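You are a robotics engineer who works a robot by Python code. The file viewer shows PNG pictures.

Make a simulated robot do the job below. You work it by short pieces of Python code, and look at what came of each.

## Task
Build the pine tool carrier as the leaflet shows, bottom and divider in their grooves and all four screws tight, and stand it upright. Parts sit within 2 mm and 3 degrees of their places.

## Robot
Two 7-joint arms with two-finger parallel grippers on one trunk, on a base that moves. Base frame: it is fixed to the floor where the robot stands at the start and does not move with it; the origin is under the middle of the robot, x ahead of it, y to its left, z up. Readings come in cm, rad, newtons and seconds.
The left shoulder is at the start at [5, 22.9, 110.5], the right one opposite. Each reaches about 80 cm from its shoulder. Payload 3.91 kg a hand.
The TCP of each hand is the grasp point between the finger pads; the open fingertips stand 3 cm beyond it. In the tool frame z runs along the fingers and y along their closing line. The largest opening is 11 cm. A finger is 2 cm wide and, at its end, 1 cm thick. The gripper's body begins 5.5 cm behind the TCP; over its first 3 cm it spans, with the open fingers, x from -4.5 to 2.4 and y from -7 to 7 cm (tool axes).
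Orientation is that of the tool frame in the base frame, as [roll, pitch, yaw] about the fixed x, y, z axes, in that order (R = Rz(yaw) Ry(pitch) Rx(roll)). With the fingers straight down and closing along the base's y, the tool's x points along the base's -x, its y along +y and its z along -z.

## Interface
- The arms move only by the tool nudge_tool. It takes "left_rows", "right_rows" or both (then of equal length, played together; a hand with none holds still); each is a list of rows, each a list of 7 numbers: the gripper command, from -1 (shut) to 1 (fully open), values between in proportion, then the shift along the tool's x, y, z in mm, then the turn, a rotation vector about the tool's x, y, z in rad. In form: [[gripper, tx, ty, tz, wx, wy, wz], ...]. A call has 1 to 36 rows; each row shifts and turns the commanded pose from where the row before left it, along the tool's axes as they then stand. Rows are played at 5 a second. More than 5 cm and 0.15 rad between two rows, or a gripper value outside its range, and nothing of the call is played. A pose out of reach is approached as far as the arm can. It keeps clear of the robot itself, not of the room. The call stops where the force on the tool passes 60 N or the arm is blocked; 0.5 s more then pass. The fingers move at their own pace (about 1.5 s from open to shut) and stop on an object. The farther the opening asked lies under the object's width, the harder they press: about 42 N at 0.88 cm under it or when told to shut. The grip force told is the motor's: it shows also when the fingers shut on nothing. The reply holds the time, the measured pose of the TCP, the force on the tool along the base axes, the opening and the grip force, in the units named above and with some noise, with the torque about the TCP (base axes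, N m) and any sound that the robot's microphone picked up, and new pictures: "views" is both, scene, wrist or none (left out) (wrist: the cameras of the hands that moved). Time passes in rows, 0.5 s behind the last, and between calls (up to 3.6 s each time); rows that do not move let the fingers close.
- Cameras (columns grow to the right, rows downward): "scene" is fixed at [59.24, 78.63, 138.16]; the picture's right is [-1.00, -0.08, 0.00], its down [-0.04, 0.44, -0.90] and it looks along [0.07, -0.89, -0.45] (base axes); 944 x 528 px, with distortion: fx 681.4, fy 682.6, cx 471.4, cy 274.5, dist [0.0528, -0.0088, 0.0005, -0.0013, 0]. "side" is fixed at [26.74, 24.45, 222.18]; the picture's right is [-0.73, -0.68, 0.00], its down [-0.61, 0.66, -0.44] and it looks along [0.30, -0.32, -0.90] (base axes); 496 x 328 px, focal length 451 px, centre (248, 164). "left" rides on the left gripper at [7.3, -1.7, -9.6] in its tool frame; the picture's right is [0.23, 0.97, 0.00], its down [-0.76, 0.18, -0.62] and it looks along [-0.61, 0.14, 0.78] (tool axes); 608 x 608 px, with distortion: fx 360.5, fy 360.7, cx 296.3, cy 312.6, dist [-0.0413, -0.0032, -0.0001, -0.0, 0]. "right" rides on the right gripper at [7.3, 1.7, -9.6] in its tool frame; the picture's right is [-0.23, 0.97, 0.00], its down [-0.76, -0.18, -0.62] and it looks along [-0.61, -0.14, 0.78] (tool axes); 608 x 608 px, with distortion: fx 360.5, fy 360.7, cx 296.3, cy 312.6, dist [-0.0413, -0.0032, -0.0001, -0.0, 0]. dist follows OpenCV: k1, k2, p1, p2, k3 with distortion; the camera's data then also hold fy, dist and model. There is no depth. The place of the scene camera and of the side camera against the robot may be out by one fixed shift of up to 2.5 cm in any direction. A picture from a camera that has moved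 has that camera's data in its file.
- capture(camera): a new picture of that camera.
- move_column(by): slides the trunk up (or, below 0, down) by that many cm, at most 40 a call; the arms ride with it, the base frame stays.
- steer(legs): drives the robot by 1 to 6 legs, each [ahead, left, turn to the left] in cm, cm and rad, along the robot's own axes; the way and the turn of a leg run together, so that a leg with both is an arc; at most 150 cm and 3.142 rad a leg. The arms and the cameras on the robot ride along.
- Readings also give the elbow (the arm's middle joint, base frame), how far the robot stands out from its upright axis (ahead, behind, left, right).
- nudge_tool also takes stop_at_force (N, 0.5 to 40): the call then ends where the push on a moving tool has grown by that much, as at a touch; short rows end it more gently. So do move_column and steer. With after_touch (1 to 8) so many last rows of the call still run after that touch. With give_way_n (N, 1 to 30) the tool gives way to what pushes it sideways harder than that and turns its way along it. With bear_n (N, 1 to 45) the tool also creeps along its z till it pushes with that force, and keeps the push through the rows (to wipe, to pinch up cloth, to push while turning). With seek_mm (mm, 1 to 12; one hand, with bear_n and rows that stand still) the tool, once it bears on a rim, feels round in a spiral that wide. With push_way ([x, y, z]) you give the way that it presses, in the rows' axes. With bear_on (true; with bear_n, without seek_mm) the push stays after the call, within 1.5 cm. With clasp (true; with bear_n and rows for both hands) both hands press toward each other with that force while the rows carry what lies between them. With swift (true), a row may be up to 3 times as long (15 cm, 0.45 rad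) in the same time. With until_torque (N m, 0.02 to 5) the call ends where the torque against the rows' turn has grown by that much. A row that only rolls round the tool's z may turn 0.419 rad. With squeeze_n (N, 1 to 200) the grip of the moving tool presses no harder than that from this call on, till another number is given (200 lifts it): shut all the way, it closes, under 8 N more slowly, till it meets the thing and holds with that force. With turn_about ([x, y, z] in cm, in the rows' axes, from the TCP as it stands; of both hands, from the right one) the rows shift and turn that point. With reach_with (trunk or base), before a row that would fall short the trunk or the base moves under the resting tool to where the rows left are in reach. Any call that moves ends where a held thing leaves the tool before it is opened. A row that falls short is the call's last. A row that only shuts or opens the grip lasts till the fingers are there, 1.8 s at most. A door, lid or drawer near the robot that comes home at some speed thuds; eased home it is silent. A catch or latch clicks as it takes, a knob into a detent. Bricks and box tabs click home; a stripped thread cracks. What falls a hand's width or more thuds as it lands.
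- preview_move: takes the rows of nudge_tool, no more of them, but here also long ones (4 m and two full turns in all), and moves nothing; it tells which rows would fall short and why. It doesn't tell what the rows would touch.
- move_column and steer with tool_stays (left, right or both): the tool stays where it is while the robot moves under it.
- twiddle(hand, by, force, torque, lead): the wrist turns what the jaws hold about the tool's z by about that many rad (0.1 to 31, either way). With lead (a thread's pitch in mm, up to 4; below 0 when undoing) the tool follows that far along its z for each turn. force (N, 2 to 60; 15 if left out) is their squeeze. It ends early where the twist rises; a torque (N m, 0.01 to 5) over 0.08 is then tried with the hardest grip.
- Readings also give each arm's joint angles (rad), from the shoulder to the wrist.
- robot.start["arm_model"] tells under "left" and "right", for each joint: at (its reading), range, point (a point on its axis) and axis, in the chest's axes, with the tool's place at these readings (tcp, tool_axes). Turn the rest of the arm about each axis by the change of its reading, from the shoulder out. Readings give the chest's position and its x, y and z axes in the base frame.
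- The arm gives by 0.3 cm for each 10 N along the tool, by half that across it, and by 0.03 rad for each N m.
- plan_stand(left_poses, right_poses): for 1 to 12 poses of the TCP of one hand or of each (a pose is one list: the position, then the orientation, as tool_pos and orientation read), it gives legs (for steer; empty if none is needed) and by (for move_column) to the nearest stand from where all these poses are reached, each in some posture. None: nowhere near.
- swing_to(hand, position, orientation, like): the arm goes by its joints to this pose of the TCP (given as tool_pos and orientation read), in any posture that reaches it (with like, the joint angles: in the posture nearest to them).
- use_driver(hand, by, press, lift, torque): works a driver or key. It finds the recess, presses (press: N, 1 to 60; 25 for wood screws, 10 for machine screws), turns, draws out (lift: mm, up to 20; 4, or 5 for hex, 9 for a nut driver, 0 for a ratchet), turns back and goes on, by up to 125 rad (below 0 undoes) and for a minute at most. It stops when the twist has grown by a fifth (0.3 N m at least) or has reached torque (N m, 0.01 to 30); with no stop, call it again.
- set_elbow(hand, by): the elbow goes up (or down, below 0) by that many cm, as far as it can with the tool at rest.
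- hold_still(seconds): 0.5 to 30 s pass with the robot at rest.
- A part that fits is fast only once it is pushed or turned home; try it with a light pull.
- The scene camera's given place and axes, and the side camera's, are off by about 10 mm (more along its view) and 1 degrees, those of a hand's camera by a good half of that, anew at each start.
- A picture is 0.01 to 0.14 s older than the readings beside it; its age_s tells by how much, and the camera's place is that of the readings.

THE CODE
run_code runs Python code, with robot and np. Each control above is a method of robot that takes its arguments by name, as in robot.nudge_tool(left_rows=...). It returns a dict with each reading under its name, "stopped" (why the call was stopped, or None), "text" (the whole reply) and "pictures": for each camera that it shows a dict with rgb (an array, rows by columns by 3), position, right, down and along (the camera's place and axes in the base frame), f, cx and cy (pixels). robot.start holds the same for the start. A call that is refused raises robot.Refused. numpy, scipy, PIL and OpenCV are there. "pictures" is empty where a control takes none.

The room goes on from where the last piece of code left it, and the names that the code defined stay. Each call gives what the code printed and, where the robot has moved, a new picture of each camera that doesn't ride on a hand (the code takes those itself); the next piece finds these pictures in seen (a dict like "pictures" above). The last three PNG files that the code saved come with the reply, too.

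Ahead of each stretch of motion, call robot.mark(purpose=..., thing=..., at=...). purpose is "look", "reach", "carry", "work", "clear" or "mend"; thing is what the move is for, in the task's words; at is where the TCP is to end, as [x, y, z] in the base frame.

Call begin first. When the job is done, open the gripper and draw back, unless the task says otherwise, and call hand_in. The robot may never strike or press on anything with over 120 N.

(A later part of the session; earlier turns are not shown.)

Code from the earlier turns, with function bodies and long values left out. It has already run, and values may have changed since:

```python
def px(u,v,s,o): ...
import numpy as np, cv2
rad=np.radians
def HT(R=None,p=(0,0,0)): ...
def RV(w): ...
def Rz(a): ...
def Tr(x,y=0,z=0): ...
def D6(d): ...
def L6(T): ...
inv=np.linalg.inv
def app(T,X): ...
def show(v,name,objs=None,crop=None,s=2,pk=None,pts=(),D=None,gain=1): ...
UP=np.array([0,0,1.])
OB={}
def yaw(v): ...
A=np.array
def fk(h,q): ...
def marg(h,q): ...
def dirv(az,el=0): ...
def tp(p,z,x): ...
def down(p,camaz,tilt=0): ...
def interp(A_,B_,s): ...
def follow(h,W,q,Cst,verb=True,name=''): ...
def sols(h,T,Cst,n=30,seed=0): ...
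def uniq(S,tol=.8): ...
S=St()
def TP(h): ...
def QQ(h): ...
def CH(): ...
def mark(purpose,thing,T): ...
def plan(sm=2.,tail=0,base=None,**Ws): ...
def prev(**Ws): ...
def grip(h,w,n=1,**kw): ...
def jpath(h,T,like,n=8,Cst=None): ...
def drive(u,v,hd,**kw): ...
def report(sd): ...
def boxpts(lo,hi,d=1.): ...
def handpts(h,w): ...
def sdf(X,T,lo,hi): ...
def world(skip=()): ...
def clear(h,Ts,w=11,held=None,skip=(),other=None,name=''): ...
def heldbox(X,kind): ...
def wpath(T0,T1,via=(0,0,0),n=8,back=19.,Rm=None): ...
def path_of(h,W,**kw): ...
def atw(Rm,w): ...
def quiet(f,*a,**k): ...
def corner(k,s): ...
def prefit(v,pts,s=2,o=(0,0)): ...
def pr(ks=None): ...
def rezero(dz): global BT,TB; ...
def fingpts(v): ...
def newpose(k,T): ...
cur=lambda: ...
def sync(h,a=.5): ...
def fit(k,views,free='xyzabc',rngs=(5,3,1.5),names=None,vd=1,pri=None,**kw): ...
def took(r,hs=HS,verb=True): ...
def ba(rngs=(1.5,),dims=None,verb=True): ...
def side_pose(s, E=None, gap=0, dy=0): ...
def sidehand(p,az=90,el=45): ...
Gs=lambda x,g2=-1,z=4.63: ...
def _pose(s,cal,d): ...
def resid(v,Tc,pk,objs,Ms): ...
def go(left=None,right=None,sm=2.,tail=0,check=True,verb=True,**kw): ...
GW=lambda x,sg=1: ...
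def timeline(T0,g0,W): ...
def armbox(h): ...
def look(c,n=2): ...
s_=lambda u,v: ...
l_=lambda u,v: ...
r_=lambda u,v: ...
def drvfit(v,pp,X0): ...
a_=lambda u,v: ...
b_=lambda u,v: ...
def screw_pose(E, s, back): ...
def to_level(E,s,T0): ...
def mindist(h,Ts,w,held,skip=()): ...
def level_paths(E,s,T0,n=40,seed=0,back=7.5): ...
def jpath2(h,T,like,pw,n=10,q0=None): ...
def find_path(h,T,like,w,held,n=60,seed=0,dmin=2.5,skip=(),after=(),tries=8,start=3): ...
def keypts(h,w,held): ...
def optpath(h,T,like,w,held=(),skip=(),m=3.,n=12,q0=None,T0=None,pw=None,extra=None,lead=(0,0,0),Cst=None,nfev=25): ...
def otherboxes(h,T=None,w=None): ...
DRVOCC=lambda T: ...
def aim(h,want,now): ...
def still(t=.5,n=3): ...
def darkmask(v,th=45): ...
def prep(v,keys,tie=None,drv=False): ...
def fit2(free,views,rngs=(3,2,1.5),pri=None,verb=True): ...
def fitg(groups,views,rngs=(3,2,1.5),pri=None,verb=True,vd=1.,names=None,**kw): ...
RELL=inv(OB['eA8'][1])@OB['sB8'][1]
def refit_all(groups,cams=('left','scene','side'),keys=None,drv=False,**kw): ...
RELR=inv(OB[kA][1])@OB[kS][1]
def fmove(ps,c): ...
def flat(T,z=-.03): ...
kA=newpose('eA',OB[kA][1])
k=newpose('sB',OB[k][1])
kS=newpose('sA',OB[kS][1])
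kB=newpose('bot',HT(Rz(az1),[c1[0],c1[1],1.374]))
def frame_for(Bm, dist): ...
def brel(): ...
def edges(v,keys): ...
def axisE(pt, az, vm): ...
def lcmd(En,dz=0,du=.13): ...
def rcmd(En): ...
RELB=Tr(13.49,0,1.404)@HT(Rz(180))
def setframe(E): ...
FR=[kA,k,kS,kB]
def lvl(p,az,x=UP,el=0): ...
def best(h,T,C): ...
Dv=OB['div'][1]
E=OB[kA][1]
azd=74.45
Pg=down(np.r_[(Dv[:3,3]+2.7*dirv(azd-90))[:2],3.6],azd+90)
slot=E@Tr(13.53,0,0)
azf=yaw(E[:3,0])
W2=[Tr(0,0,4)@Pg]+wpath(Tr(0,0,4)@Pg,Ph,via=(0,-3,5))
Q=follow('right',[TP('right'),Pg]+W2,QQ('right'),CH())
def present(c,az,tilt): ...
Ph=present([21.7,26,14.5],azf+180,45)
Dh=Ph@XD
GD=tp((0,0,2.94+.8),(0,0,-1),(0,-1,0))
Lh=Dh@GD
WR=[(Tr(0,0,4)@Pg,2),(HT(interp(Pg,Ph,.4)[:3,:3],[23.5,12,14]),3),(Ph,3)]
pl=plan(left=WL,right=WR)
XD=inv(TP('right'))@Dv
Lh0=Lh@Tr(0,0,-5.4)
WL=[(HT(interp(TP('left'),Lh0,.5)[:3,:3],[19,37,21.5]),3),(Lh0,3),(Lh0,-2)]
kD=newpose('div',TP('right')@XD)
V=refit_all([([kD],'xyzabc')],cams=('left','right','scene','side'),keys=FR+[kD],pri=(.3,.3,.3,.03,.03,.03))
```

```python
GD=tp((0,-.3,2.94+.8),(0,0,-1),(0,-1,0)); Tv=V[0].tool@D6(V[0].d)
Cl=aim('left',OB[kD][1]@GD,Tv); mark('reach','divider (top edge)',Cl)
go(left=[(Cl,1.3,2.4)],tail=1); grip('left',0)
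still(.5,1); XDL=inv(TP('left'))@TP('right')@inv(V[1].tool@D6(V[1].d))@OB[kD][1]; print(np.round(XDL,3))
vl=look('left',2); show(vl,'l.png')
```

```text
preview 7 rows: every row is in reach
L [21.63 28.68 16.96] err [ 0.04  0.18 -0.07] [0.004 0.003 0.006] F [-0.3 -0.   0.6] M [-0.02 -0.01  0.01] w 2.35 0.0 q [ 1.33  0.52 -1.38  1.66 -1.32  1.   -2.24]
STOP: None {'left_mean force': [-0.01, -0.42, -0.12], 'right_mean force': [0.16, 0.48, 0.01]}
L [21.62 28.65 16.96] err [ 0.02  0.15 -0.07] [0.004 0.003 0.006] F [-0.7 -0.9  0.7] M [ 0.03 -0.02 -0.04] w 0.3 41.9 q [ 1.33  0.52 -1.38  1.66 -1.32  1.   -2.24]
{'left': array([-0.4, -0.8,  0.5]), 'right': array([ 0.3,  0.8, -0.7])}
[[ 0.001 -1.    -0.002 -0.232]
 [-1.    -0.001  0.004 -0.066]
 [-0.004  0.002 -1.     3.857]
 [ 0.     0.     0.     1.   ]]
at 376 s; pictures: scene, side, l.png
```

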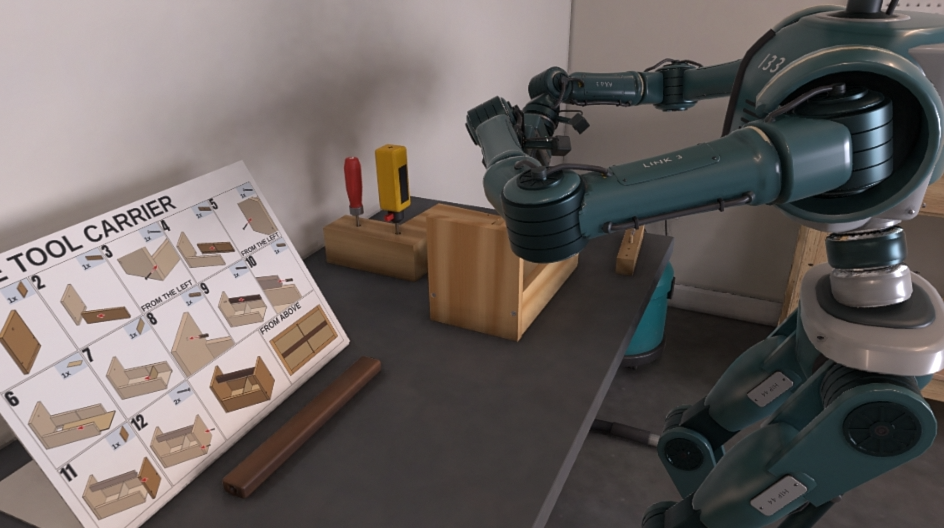

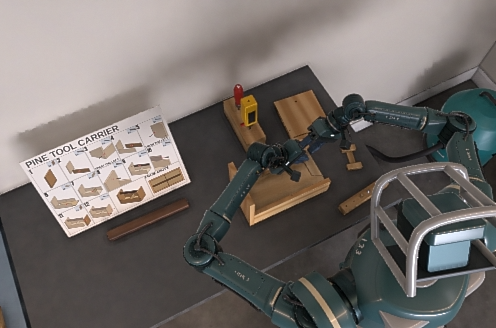

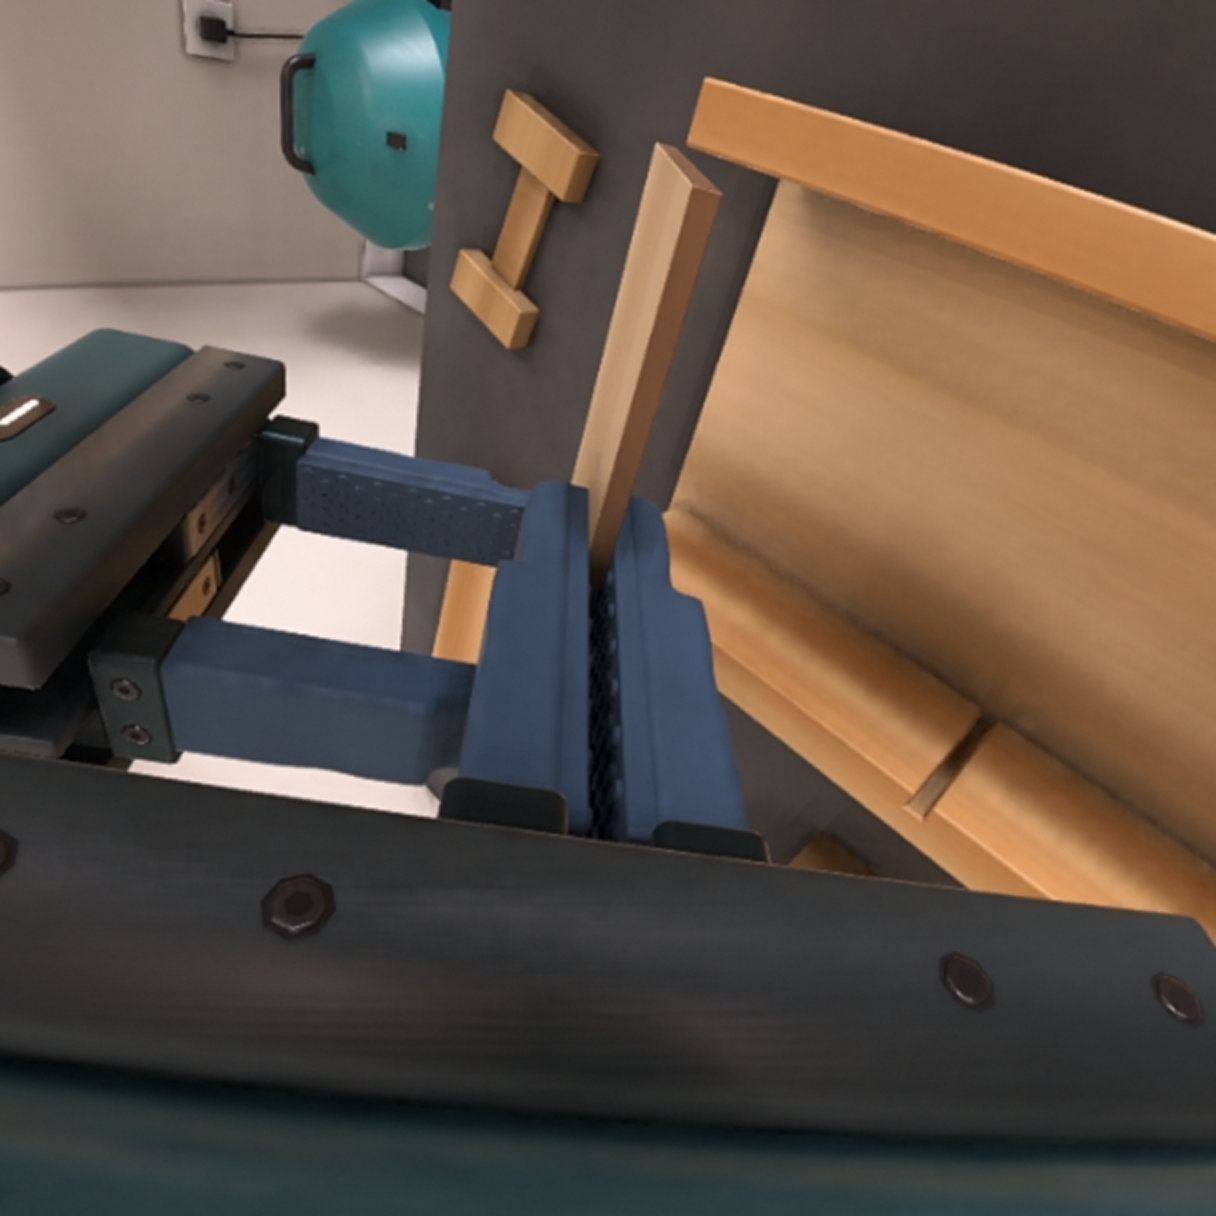

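```python
XDL=HT(A([[0,-1,0],[-1,0,0],[0,0,-1.]]),[XDL[0,3],0,XDL[2,3]])
E=OB[kA][1]; Dslot=lambda h: E@Tr(13.53,0,h+.03)
Lw=Dslot(7.55+.7+2.94)@inv(XDL); CL=S.cmd['left']; CR=S.cmd['right']; off=CL@inv(TP('left'))
mark('carry','divider',Lw)
go(right=[(CR,-2.5,7.4),(CR@Tr(0,0,-6),2,7.4),(CR@Tr(0,0,-6),-7,7.4)],left=[(CL,-4.5),(Tr(0,0,1.2)@interp(CL,Lw,.6),2),(Lw,1.6)],tail=1)
still(.5,2); kD=newpose('div',TP('left')@XDL)
V=refit_all([([kD],'xyzabc'),(FR,'xyc')],cams=('left','right','scene','side'),pri=(.3,.3,.3,.03,.03,.03))
def drel():
    R_=inv(OB[kA][1]@Tr(13.53,0,0))@OB[kD][1]; print('divider rel',np.round(L6(R_),3),'lower corners',np.round(app(R_,[[0,-6.51,-2.94],[0,6.51,-2.94]]),2).tolist()); return R_
drel(); print('in hand',np.round(L6(inv(XDL)@inv(V[0].tool@D6(V[0].d))@OB[kD][1]),3),np.round(V[0].d,3),np.round(V[1].d,3))
show(V[0],'l.png',cur()); show(V[1],'r.png',cur())
```

```text
preview 16 rows: every row is in reach
L [21.56 34.07 15.12] err [-0.    0.11  0.07] [0.004 0.006 0.002] F [-0.4 -0.3  0.8] M [-0.02  0.02  0.01] w 0.3 41.7 q [ 1.64  0.31 -1.68  1.57 -1.5   1.49 -1.98]
R [24.42 20.13 20.32] err [ 0.16 -0.02  0.03] [-0.004  0.003 -0.003] F [ 0.6  0.  -0.3] M [ 0.01 -0.01 -0.01] w 7.41 0.1 q [ 1.23  0.86 -1.14  1.76 -1.28  1.15 -2.26]
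{'left': array([ 0. , -0.1,  0.1]), 'right': array([-0.3, -0.2, -0.1])}
fit [('left', 647, 0.31), ('right', 209, 0.12), ('scene', 168, 0.18), ('side', 76, 0.13)]
div2 [21.794 34.038 11.305] -91.31 up [-0.001 -0.007  1.   ]
   sd xyzabc [0.018 0.027 0.025 0.001 0.003 0.002]
eA10 [22.108 47.485 -0.03 ] -91.36 up [0. 0. 1.]
   sd xyc [0.015 0.025 0.001]
divider rel [-0.08   0.005 11.335 -0.007  0.     0.001] lower corners [[-0.08, -6.53, 8.44], [-0.09, 6.49, 8.35]]
in hand [-0.005  0.06   0.086 -0.002 -0.001 -0.   ] [ 0.037 -0.008  0.038  0.002 -0.001  0.   ] [-0.081 -0.022  0.009  0.    -0.     0.   ]
at 381 s; pictures: scene, side, l.png, r.png
```

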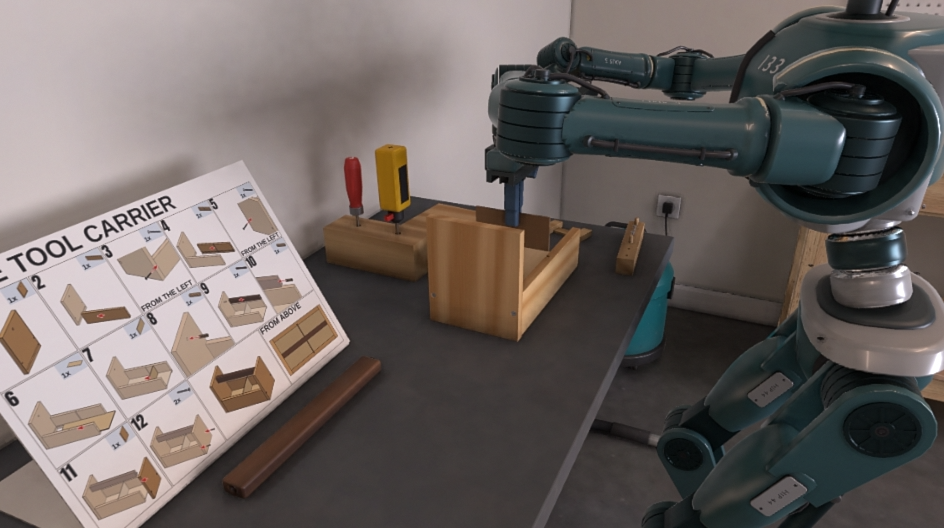

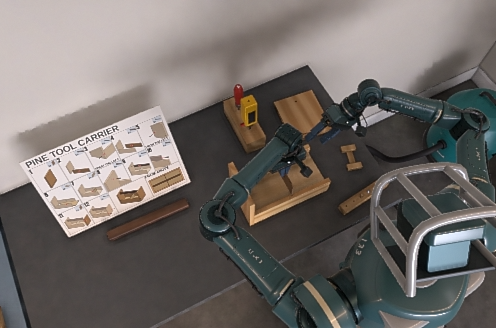

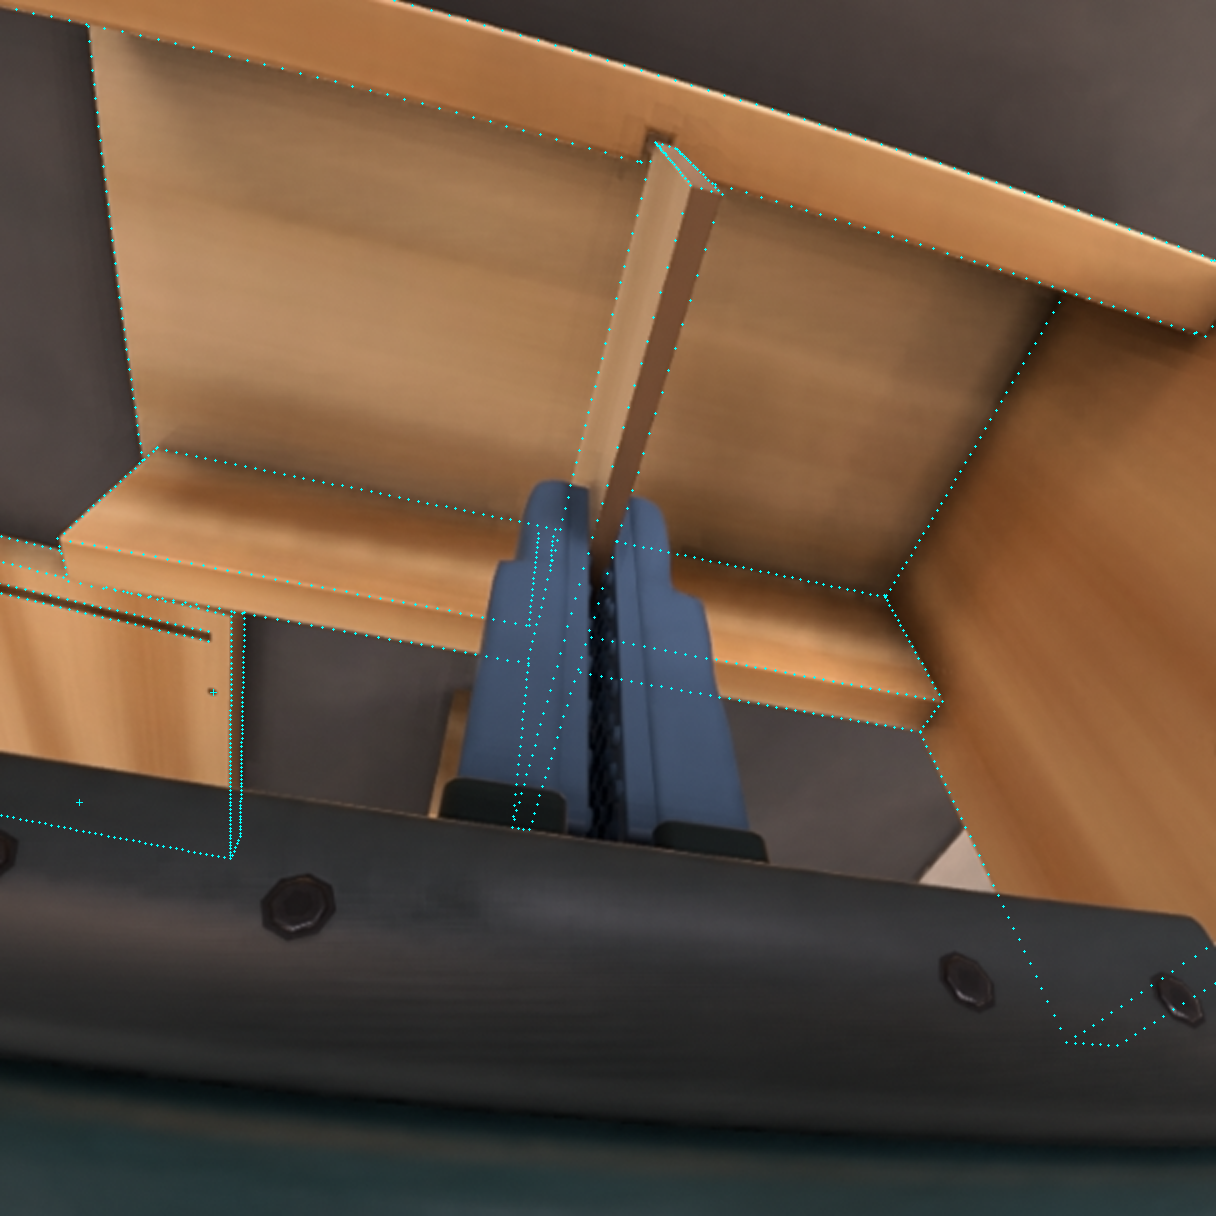

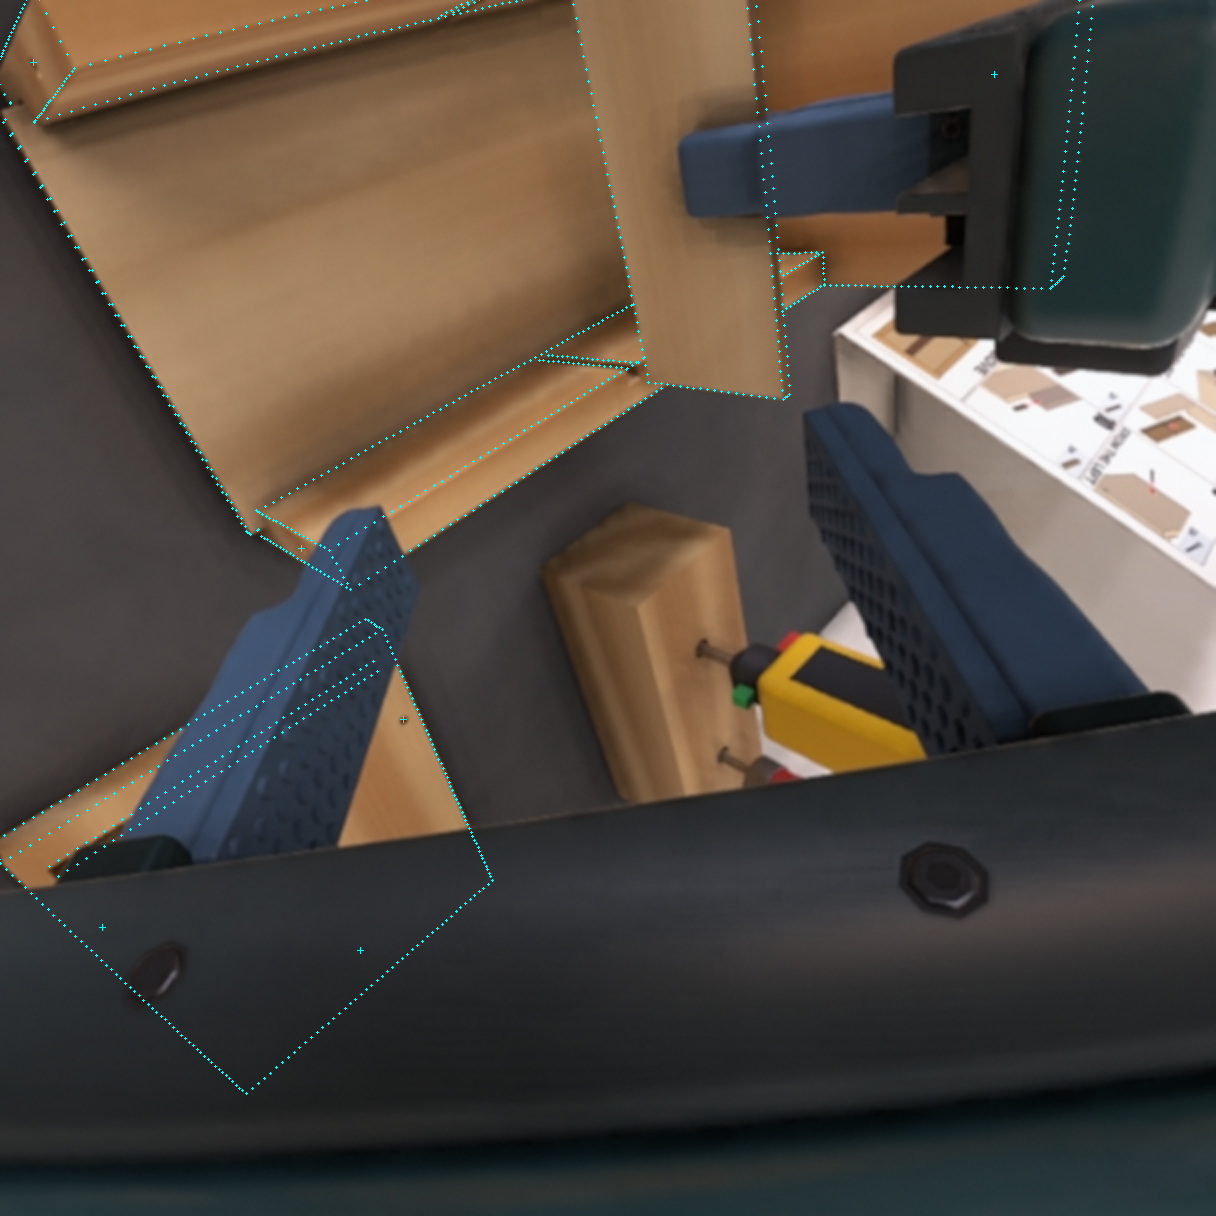

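```python
E=OB[kA][1]; g_=app(inv(E@Tr(13.53,0,0)),V[0].onh(px(661,133,2,(0,0)),7.52)[0]); print('groove mouth far edge',np.round(g_,2))
dx=float(np.clip(g_[0]+.08,0,.12)); Cl=Tr(E[:3,0]*dx)@S.cmd['left']
mark('work','divider into its grooves',Tr(0,0,-6.8)@Cl)
go(left=[(Tr(0,0,-.4)@Cl,.3),(Tr(0,0,-1.6)@Cl,.25),(Tr(0,0,-6.2)@Cl,.5),(Tr(0,0,-7.4)@Cl,.25)],sm=1,stop_at_force=6)
still(.5,1); OB[kD]=('div',TP('left')@XDL)
V=refit_all([([kD],'xyzabc'),(FR,'xyc')],cams=('left','right','scene','side'),pri=(.3,.3,.3,.03,.03,.03)); drel()
show(V[0],'l.png',cur()); show(V[1],'r.png')
```

```text
groove mouth far edge [-0.04 -6.66  7.55]
preview 22 rows: every row is in reach
STOP stopped in row 22 (left hand): the force on the tool changed by as much as was asked; the commanded pose now l
L [21.51 33.93  8.32] err [-0.05  0.02 -0.  ] [ 0.001 -0.001  0.001] F [ 0.  -0.1  1.3] M [ 0.02 -0.05 -0.05] w 0.3 41.7 q [ 1.53  0.3  -1.74  1.54 -1.61  1.38 -1.98]
{'left': array([-0.3,  0.2,  0.8]), 'right': array([-0. ,  0.1, -0.4])}
fit [('left', 419, 0.16), ('right', 123, 0.09), ('scene', 163, 0.18), ('side', 81, 0.14)]
div2 [21.723 33.893  4.541] -91.12 up [-0.015 -0.022  1.   ]
   sd xyzabc [0.058 0.034 0.072 0.002 0.015 0.004]
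eA10 [22.105 47.477 -0.03 ] -91.36 up [0. 0. 1.]
   sd xyc [0.015 0.026 0.001]
divider rel [ 0.059 -0.06   4.571 -0.022  0.015  0.004] lower corners [[0.05, -6.63, 1.78], [-0.01, 6.38, 1.49]]
at 386 s; pictures: scene, side, l.png, r.png
```

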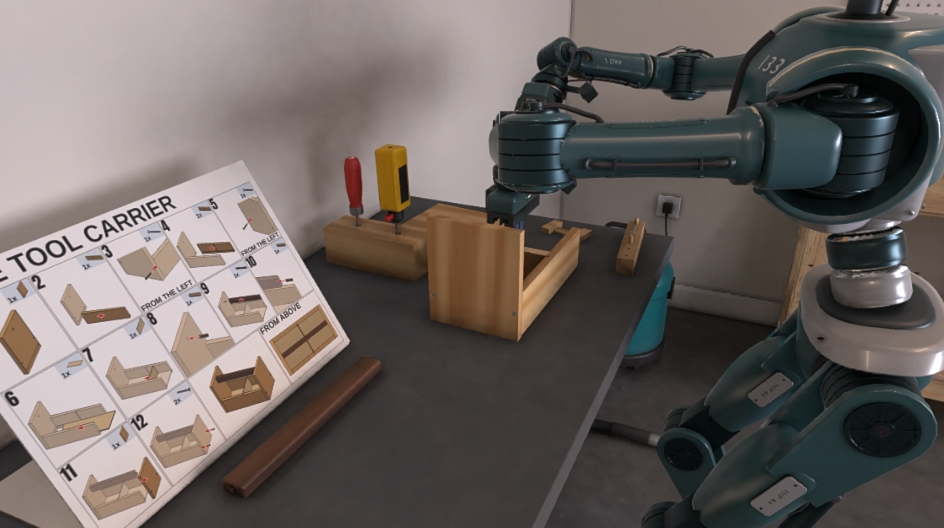

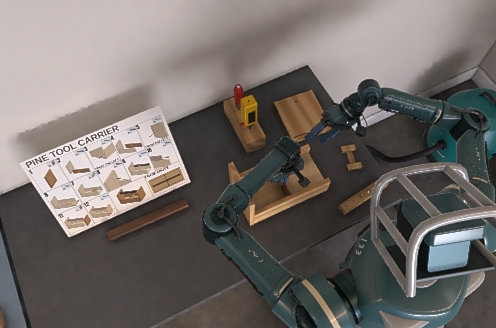

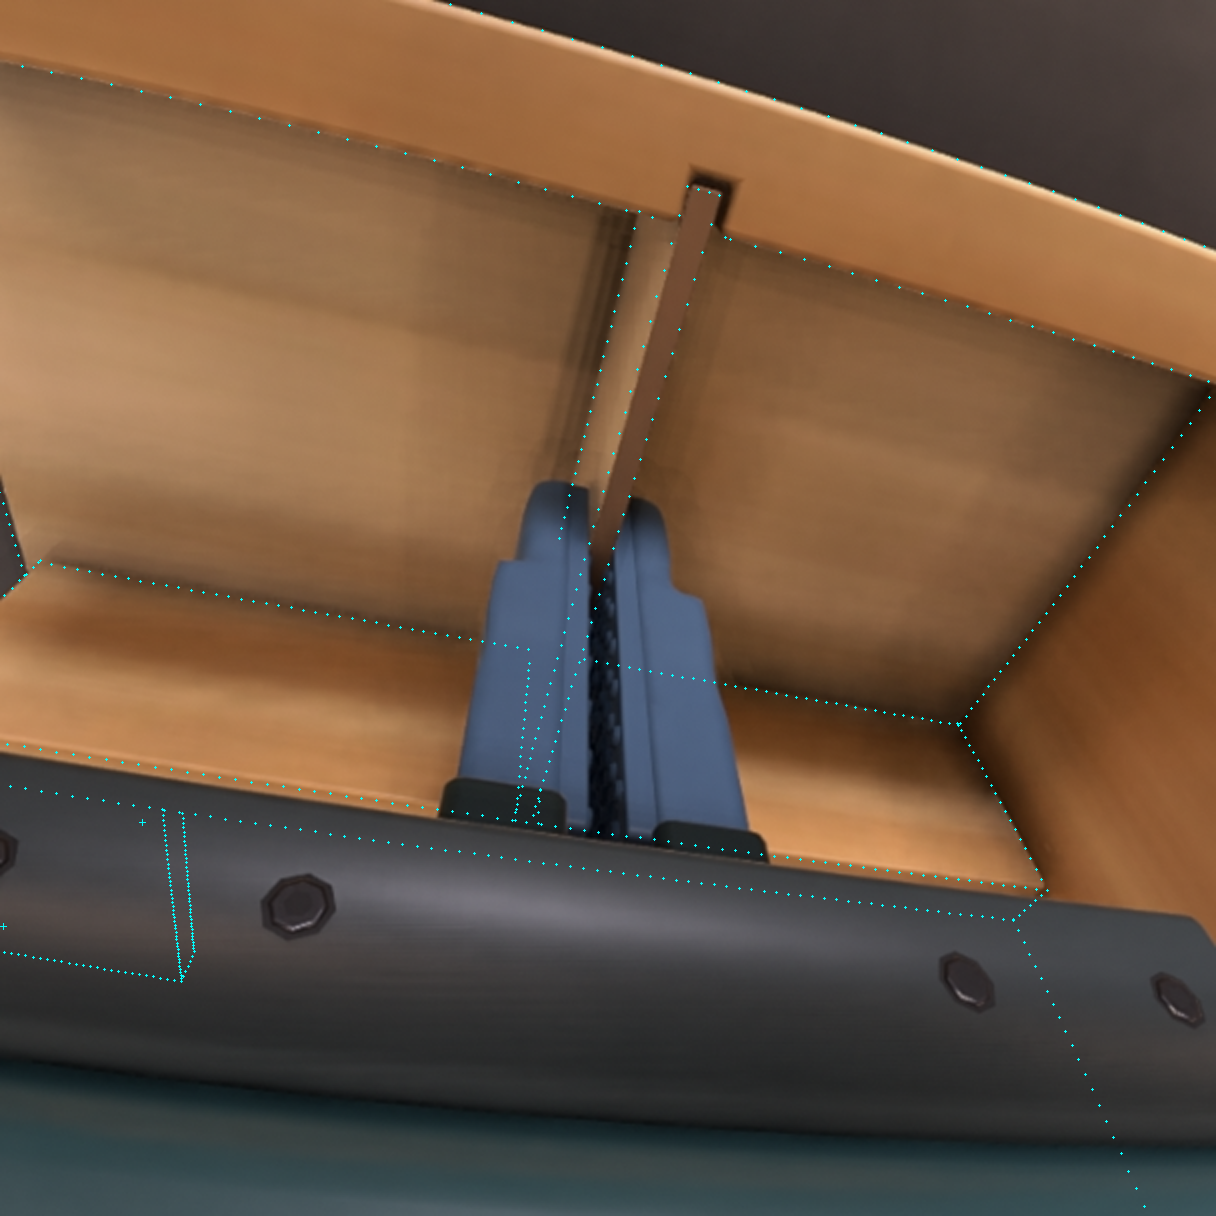

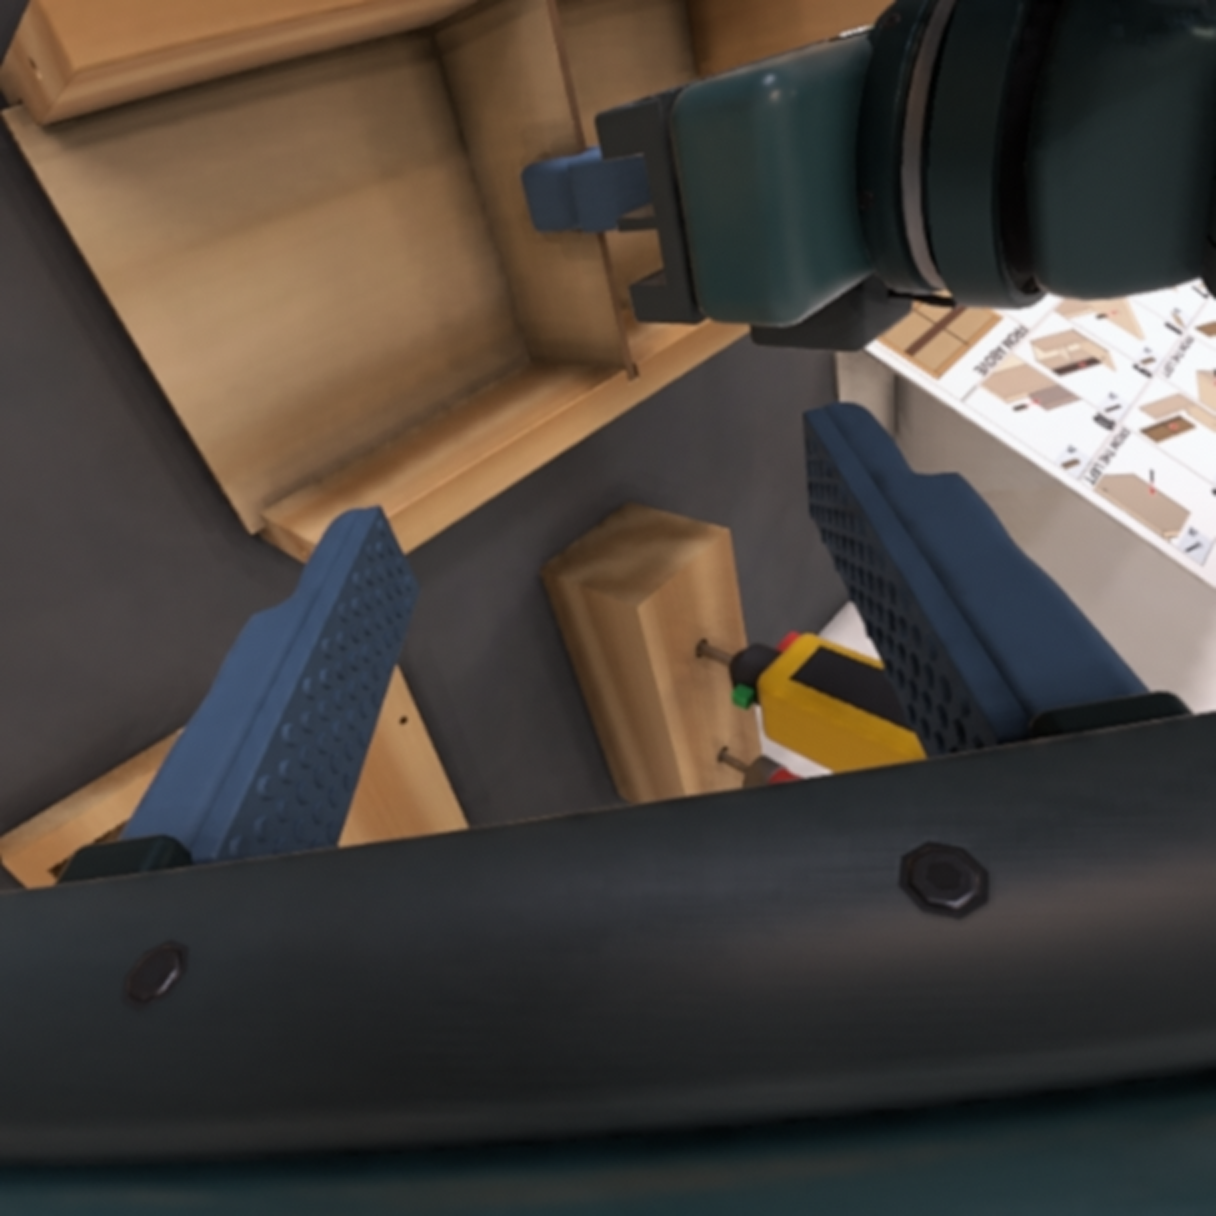

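```python
RELD=Tr(13.53,0,4.57); FR=[kA,k,kS,kB,kD]
def setframe(E):
    OB[kA]=('end',E); OB[k]=('side',E@RELL); OB[kS]=('side',E@RELR); OB[kB]=('bottom',E@RELB); OB[kD]=('div',E@RELD)
E=OB[kA][1]; setframe(E); azf=yaw(E[:3,0]); ax=E[:3,0]
Hn=OB['han'][1]; Lp=down(np.r_[app(Hn,[-1.5,0,0])[:2],3.25],88.46-180)
CL=S.cmd['left']; CR=S.cmd['right']
WL=[(CL,-2,2.6),(Tr(0,0,6)@CL,3,2.6),(HT(interp(CL,Lp,.25)[:3,:3],[22,40,23]),4,5.4),(HT(interp(CL,Lp,.5)[:3,:3],[23.5,51,23.5]),4,5.4),(HT(interp(CL,Lp,.85)[:3,:3],[28,68,15]),4,5.4),(Tr(0,0,4)@Lp,3,5.4)]
Pd=down([6.35,13.26,6.4],95.8)
WR=[(CR,-2,7.4),(HT(interp(CR,Pd,.5)[:3,:3],[15,13,16]),3,3),(Tr(0,0,3.5)@Pd,3,3)]
pl=plan(left=WL,right=WR)
clear('left',pl['left'][0][5:],4,other=(pl['right'][0][5:],5)); clear('right',pl['right'][0],5)
follow('left',[CL]+[w[0] for w in WL]+[Lp],QQ('left'),CH()); follow('right',[CR]+[w[0] for w in WR]+[Pd],QQ('right'),CH())
prev(left=WL+[Lp],right=WR+[Pd])
Hs=HT(Hn[:3,:3],[6.6,42,.9]); hp=tp([6.6,43,2.9],dirv(88.5,-45),dirv(88.5,45)); hi=lvl(app(E,[13.3,-1.4,14.95]),azf+135,dirv(azf+225))
for T in(hp,hi): print(best('right',T,CH()))
```

```text
clear left  [('fing', 'han', 2.5, 16), ('fing', 'eA', 2.5, 6), ('body', 'other3', 3.6, 0), ('fing', 'div', 3.8, 0), ('fing', 'table', 4.2, 16)]
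clear right  [('fing', 'rack', 2.3, 21), ('fing', 'sA', 5.6, 17)]
 left err 0.000 jump 0.16 marg [1.06 0.69 0.73 0.65 1.26 0.45 1.02] q [ 1.39  0.7  -1.69  0.68 -1.47  1.31 -1.69] elbow [ 2. 71. 30.]
 right err 0.000 jump 0.17 marg [1.63 1.26 0.91 0.12 0.96 0.45 0.73] q [ 1.3   0.92 -1.66  2.36 -1.9   1.48 -0.14] elbow [  3. -16.  29.]
preview 22 rows: every row is in reach
(np.float64(0.5718617587374721), array([ 1.006,  0.316, -1.619,  1.907, -2.29 ,  0.767,  0.197]))
(np.float64(0.4023841712221463), array([ 1.435,  0.466, -2.138,  2.053, -0.704, -1.105, -2.6  ]))
at 386 s; pictures: scene, side
```

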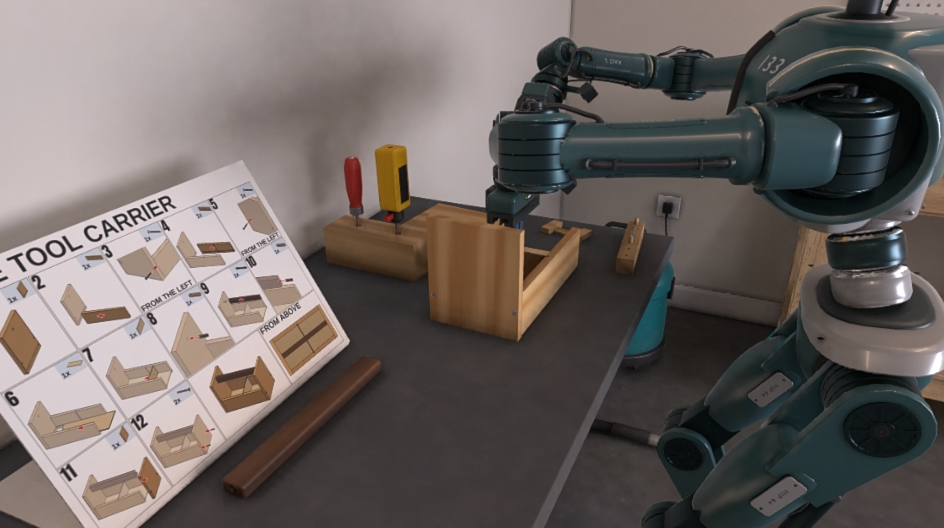

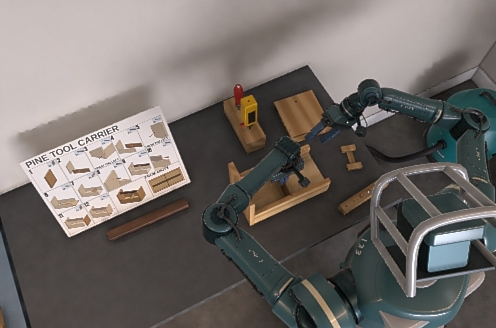

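```python
def family(h,T,C,n=80):
    out=[]
    for q in sols(h,T,C,n):
        el=app(C,fk(h,q)[1][3]); out.append((np.sign(q[5]),el[2],q,el))
    out.sort(key=lambda x:(x[0],x[1])); last=None
    for s,z,q,el in out:
        if last is None or np.abs(q-last).max()>.25: print('  ',np.round(q,2),np.round(el),round(marg(h,q).min(),2)); last=q
for a_ in(45,52):
    hi=lvl(app(E,[13.3,-1.4,14.95]),azf+90+a_,dirv(azf+180+a_)); hp=tp([6.6,43,2.8],dirv(88.5,a_-90),dirv(88.5,a_))
    print(a_,'hi'); family('right',hi,CH())
    q0=best('right',hp,CH())[1]; W=[hp,Tr(0,0,12)@hp]+wpath(Tr(0,0,12)@hp,hi)
    Q=follow('right',W,q0,CH()); print(np.round(Q[::3],2))
print('d1i'); family('right',lvl(app(E,[4,0,14.95]),azf+180),CH())
```

```text
45 hi
   [-0.08 -0.11 -0.41  2.05  0.56 -0.57  0.94] [-19.  10.   4.] 0.29
   [ 0.13  0.24 -0.69  2.05  0.04 -0.43  1.8 ] [-12.  -0.   4.] 0.46
   [ 0.24  0.34 -0.81  2.05 -0.2  -0.44  2.16] [-9. -3.  6.] 0.46
   [ 0.34  0.43 -0.93  2.05 -0.38 -0.48  2.44] [-6. -5.  8.] 0.46
   [ 1.43  0.47 -2.13  2.05 -0.71 -1.1  -2.61] [11. -5. 29.] 0.39
   [-0.11 -0.18 -0.37  2.05 -2.53  0.61 -2.31] [-20.  12.   4.] 0.22
   [ 0.64  0.56 -1.26  2.05  2.51  0.63 -0.2 ] [-0. -8. 13.] 0.36
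   [ 1.09  0.58 -1.75  2.05  2.41  0.88  0.24] [ 7. -8. 22.] 0.45
   [ 1.39  0.49 -2.09  2.05  2.43  1.07  0.5 ] [10. -6. 28.] 0.43
 right err 0.075 jump 0.53 marg [1.   0.   0.96 0.41 0.   0.95 0.68] q [-0.11 -0.19 -0.36  2.05 -2.53  0.61 -2.32] elbow [-20.  12.   4.]
[[ 0.99  0.32 -1.61  1.9  -2.29  0.77  0.19]
 [ 1.14  0.31 -1.49  2.04 -2.15  0.94  0.26]
 [ 1.2   0.35 -1.5   2.08 -2.27  0.96  0.24]
 [ 1.14  0.41 -1.53  2.1  -2.57  0.96  0.15]
 [ 0.6   0.34 -1.06  2.1  -2.84  1.05 -0.47]
 [-0.11 -0.4  -0.36  2.09 -2.86  1.05 -1.87]
 [-0.15 -0.39 -0.3   2.07 -2.68  0.84 -2.26]]
52 hi
   [-0.03 -0.07 -0.37  2.03  0.79 -0.65  0.81] [-17.   9.   4.] 0.33
   [ 0.05  0.11 -0.5   2.03  0.68 -0.51  1.09] [-14.   3.   4.] 0.48
   [-0.05 -0.11 -0.34  2.03  0.8  -0.69  0.75] [-18.  10.   4.] 0.29
   [ 0.3   0.42 -0.82  2.03  0.08 -0.35  2.  ] [-7. -5.  7.] 0.48
   [ 0.41  0.5  -0.96  2.03 -0.21 -0.36  2.38] [-5. -7.  9.] 0.48
   [ 1.34  0.57 -2.01  2.03 -0.83 -0.86 -2.6 ] [ 9. -8. 27.] 0.4
   [ 0.02  0.05 -0.46  2.03 -2.42  0.56 -2.15] [-15.   5.   3.] 0.44
   [-0.05 -0.13 -0.33  2.03 -2.33  0.7  -2.41] [-18.  10.   4.] 0.27
   [ 0.06  0.13 -0.51  2.03 -2.48  0.5  -2.02] [-14.   3.   4.] 0.38
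   [ 0.74  0.63 -1.34  2.03  2.48  0.5  -0.06] [  1. -10.  15.] 0.38
   [ 1.15  0.63 -1.8   2.03  2.32  0.73  0.38] [ 7. -9. 23.] 0.48
   [ 1.42  0.54 -2.1   2.03  2.31  0.92  0.61] [10. -7. 29.] 0.46
 right err 0.001 jump 0.28 marg [1.13 0.24 1.08 0.41 0.14 0.98 0.83] q [ 0.02  0.04 -0.45  2.03 -2.41  0.57 -2.17] elbow [-16.   5.   3.]
[[ 0.83  0.36 -1.48  1.91 -2.31  0.71  0.03]
 [ 0.95  0.35 -1.37  2.06 -2.22  0.91  0.14]
 [ 1.01  0.39 -1.37  2.1  -2.32  0.92  0.11]
 [ 0.92  0.44 -1.33  2.1  -2.56  0.89 -0.08]
 [ 0.34  0.22 -0.8   2.09 -2.71  1.02 -0.87]
 [ 0.02 -0.12 -0.45  2.08 -2.7   0.99 -1.66]
 [-0.02 -0.11 -0.39  2.05 -2.53  0.78 -2.04]]
d1i
   [ 0.4  -0.16 -0.34  1.47  1.4  -1.13  1.94] [-5. 12.  7.] 0.24
   [ 0.61  0.17 -0.79  1.47  1.86 -0.73  1.9 ] [ 1.  3. 10.] 0.57
   [ 0.76  0.28 -1.04  1.47  2.19 -0.56  1.76] [ 4.  0. 13.] 0.68
   [ 1.34  0.35 -1.89  1.47 -2.39 -0.49  0.57] [11. -1. 27.] 0.47
   [ 1.47  0.29 -2.08  1.47 -2.1  -0.59  0.41] [12.  0. 30.] 0.49
   [ 0.4  -0.15 -0.35  1.47 -1.73  1.13 -1.2 ] [-5. 12.  7.] 0.25
   [ 0.51  0.05 -0.61  1.47 -1.48  0.89 -1.19] [-1.  6.  8.] 0.45
   [ 0.67  0.22 -0.89  1.47 -1.16  0.66 -1.28] [ 2.  2. 11.] 0.62
   [ 0.79  0.3  -1.08  1.47 -0.89  0.53 -1.41] [ 5. -0. 14.] 0.7
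   [ 0.91  0.35 -1.27  1.47 -0.57  0.45 -1.62] [ 7. -1. 17.] 0.75
   [ 1.    0.37 -1.39  1.47 -0.31  0.41 -1.8 ] [ 8. -2. 19.] 0.77
   [ 1.13  0.38 -1.57  1.47  0.11  0.4  -2.12] [ 9. -2. 22.] 0.78
   [ 1.31  0.35 -1.84  1.47  0.67  0.47 -2.52] [11. -1. 26.] 0.48
at 386 s; pictures: none, as the robot has not moved
```

```python
Lb=down(app(E,[-1.47-1.0-.25,0,16.33]),azf)
WL=[(CL,-2,2.6),(Tr(0,0,6)@CL,3,2.6),(HT(interp(CL,Lb,.35)[:3,:3],[21.8,39,22.6]),3.5,5),(HT(interp(CL,Lb,.9)[:3,:3],[22.1,50.5,22.8]),3,5),(Tr(-ax*.6+UP*4.4)@Lb,2,5),(Lb,1.5,5)]
WR=[(CR,-2,7.4),(HT(interp(CR,Pd,.5)[:3,:3],[15,13,16]),3,3),(Tr(0,0,3.2)@Pd,3,3)]
pl=plan(left=WL,right=WR); clear('left',pl['left'][0][5:-4],5,other=(pl['right'][0][5:],5))
mark('reach','End A (left hand backs it); first dowel (right hand)',Lb)
go(left=WL,right=WR,tail=1); still(.5,2)
V=refit_all([(FR,'xyc')],cams=('left','right','scene','side'))
print('backing gap',np.round(app(inv(OB[kA][1])@V[0].tool@D6(V[0].d),[[1,3,1.4],[1,-3,1.4]])[:,0]+1.47,2))
show(V[0],'l.png',cur()); show(V[1],'r.png',pts=[[6.35,13.26,4.4],[6.35,13.26,3.16],app(Pd,[0,0,3])])
```

```text
clear left  [('fing', 'eA', 0.7, 13), ('body', 'other3', 3.2, 0), ('fing', 'div', 3.7, 0), ('body', 'other4', 4.5, 0), ('fing', 'sA', 5.7, 0)]
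preview 22 rows: every row is in reach
L [21.95 50.12 16.19] err [-0.22 -0.08 -0.11] [-0.001  0.004  0.003] F [-0.4  0.7 -0.4] M [-0.02 -0.01  0.  ] w 4.98 0.1 q [ 1.7   0.74 -1.72  1.71 -1.48  1.49 -0.7 ]
R [ 6.57 13.21  9.67] err [ 0.22 -0.05  0.07] [-0.001  0.006 -0.005] F [-0.1  0.1  0.5] M [-0.02  0.02  0.01] w 3.06 0.2 q [ 1.22  0.92 -1.43  2.39 -1.82  1.62 -0.16]
{'left': array([0.3, 0.4, 0.2]), 'right': array([-0.5,  0.2,  0.5])}
fit [('left', 412, 0.24), ('scene', 165, 0.15), ('side', 92, 0.14)]
eA10 [22.086 47.492 -0.03 ] -91.25 up [0. 0. 1.]
   sd xyc [0.016 0.028 0.001]
backing gap [-0.18 -0.18]
at 393 s; pictures: scene, side, l.png, r.png
```

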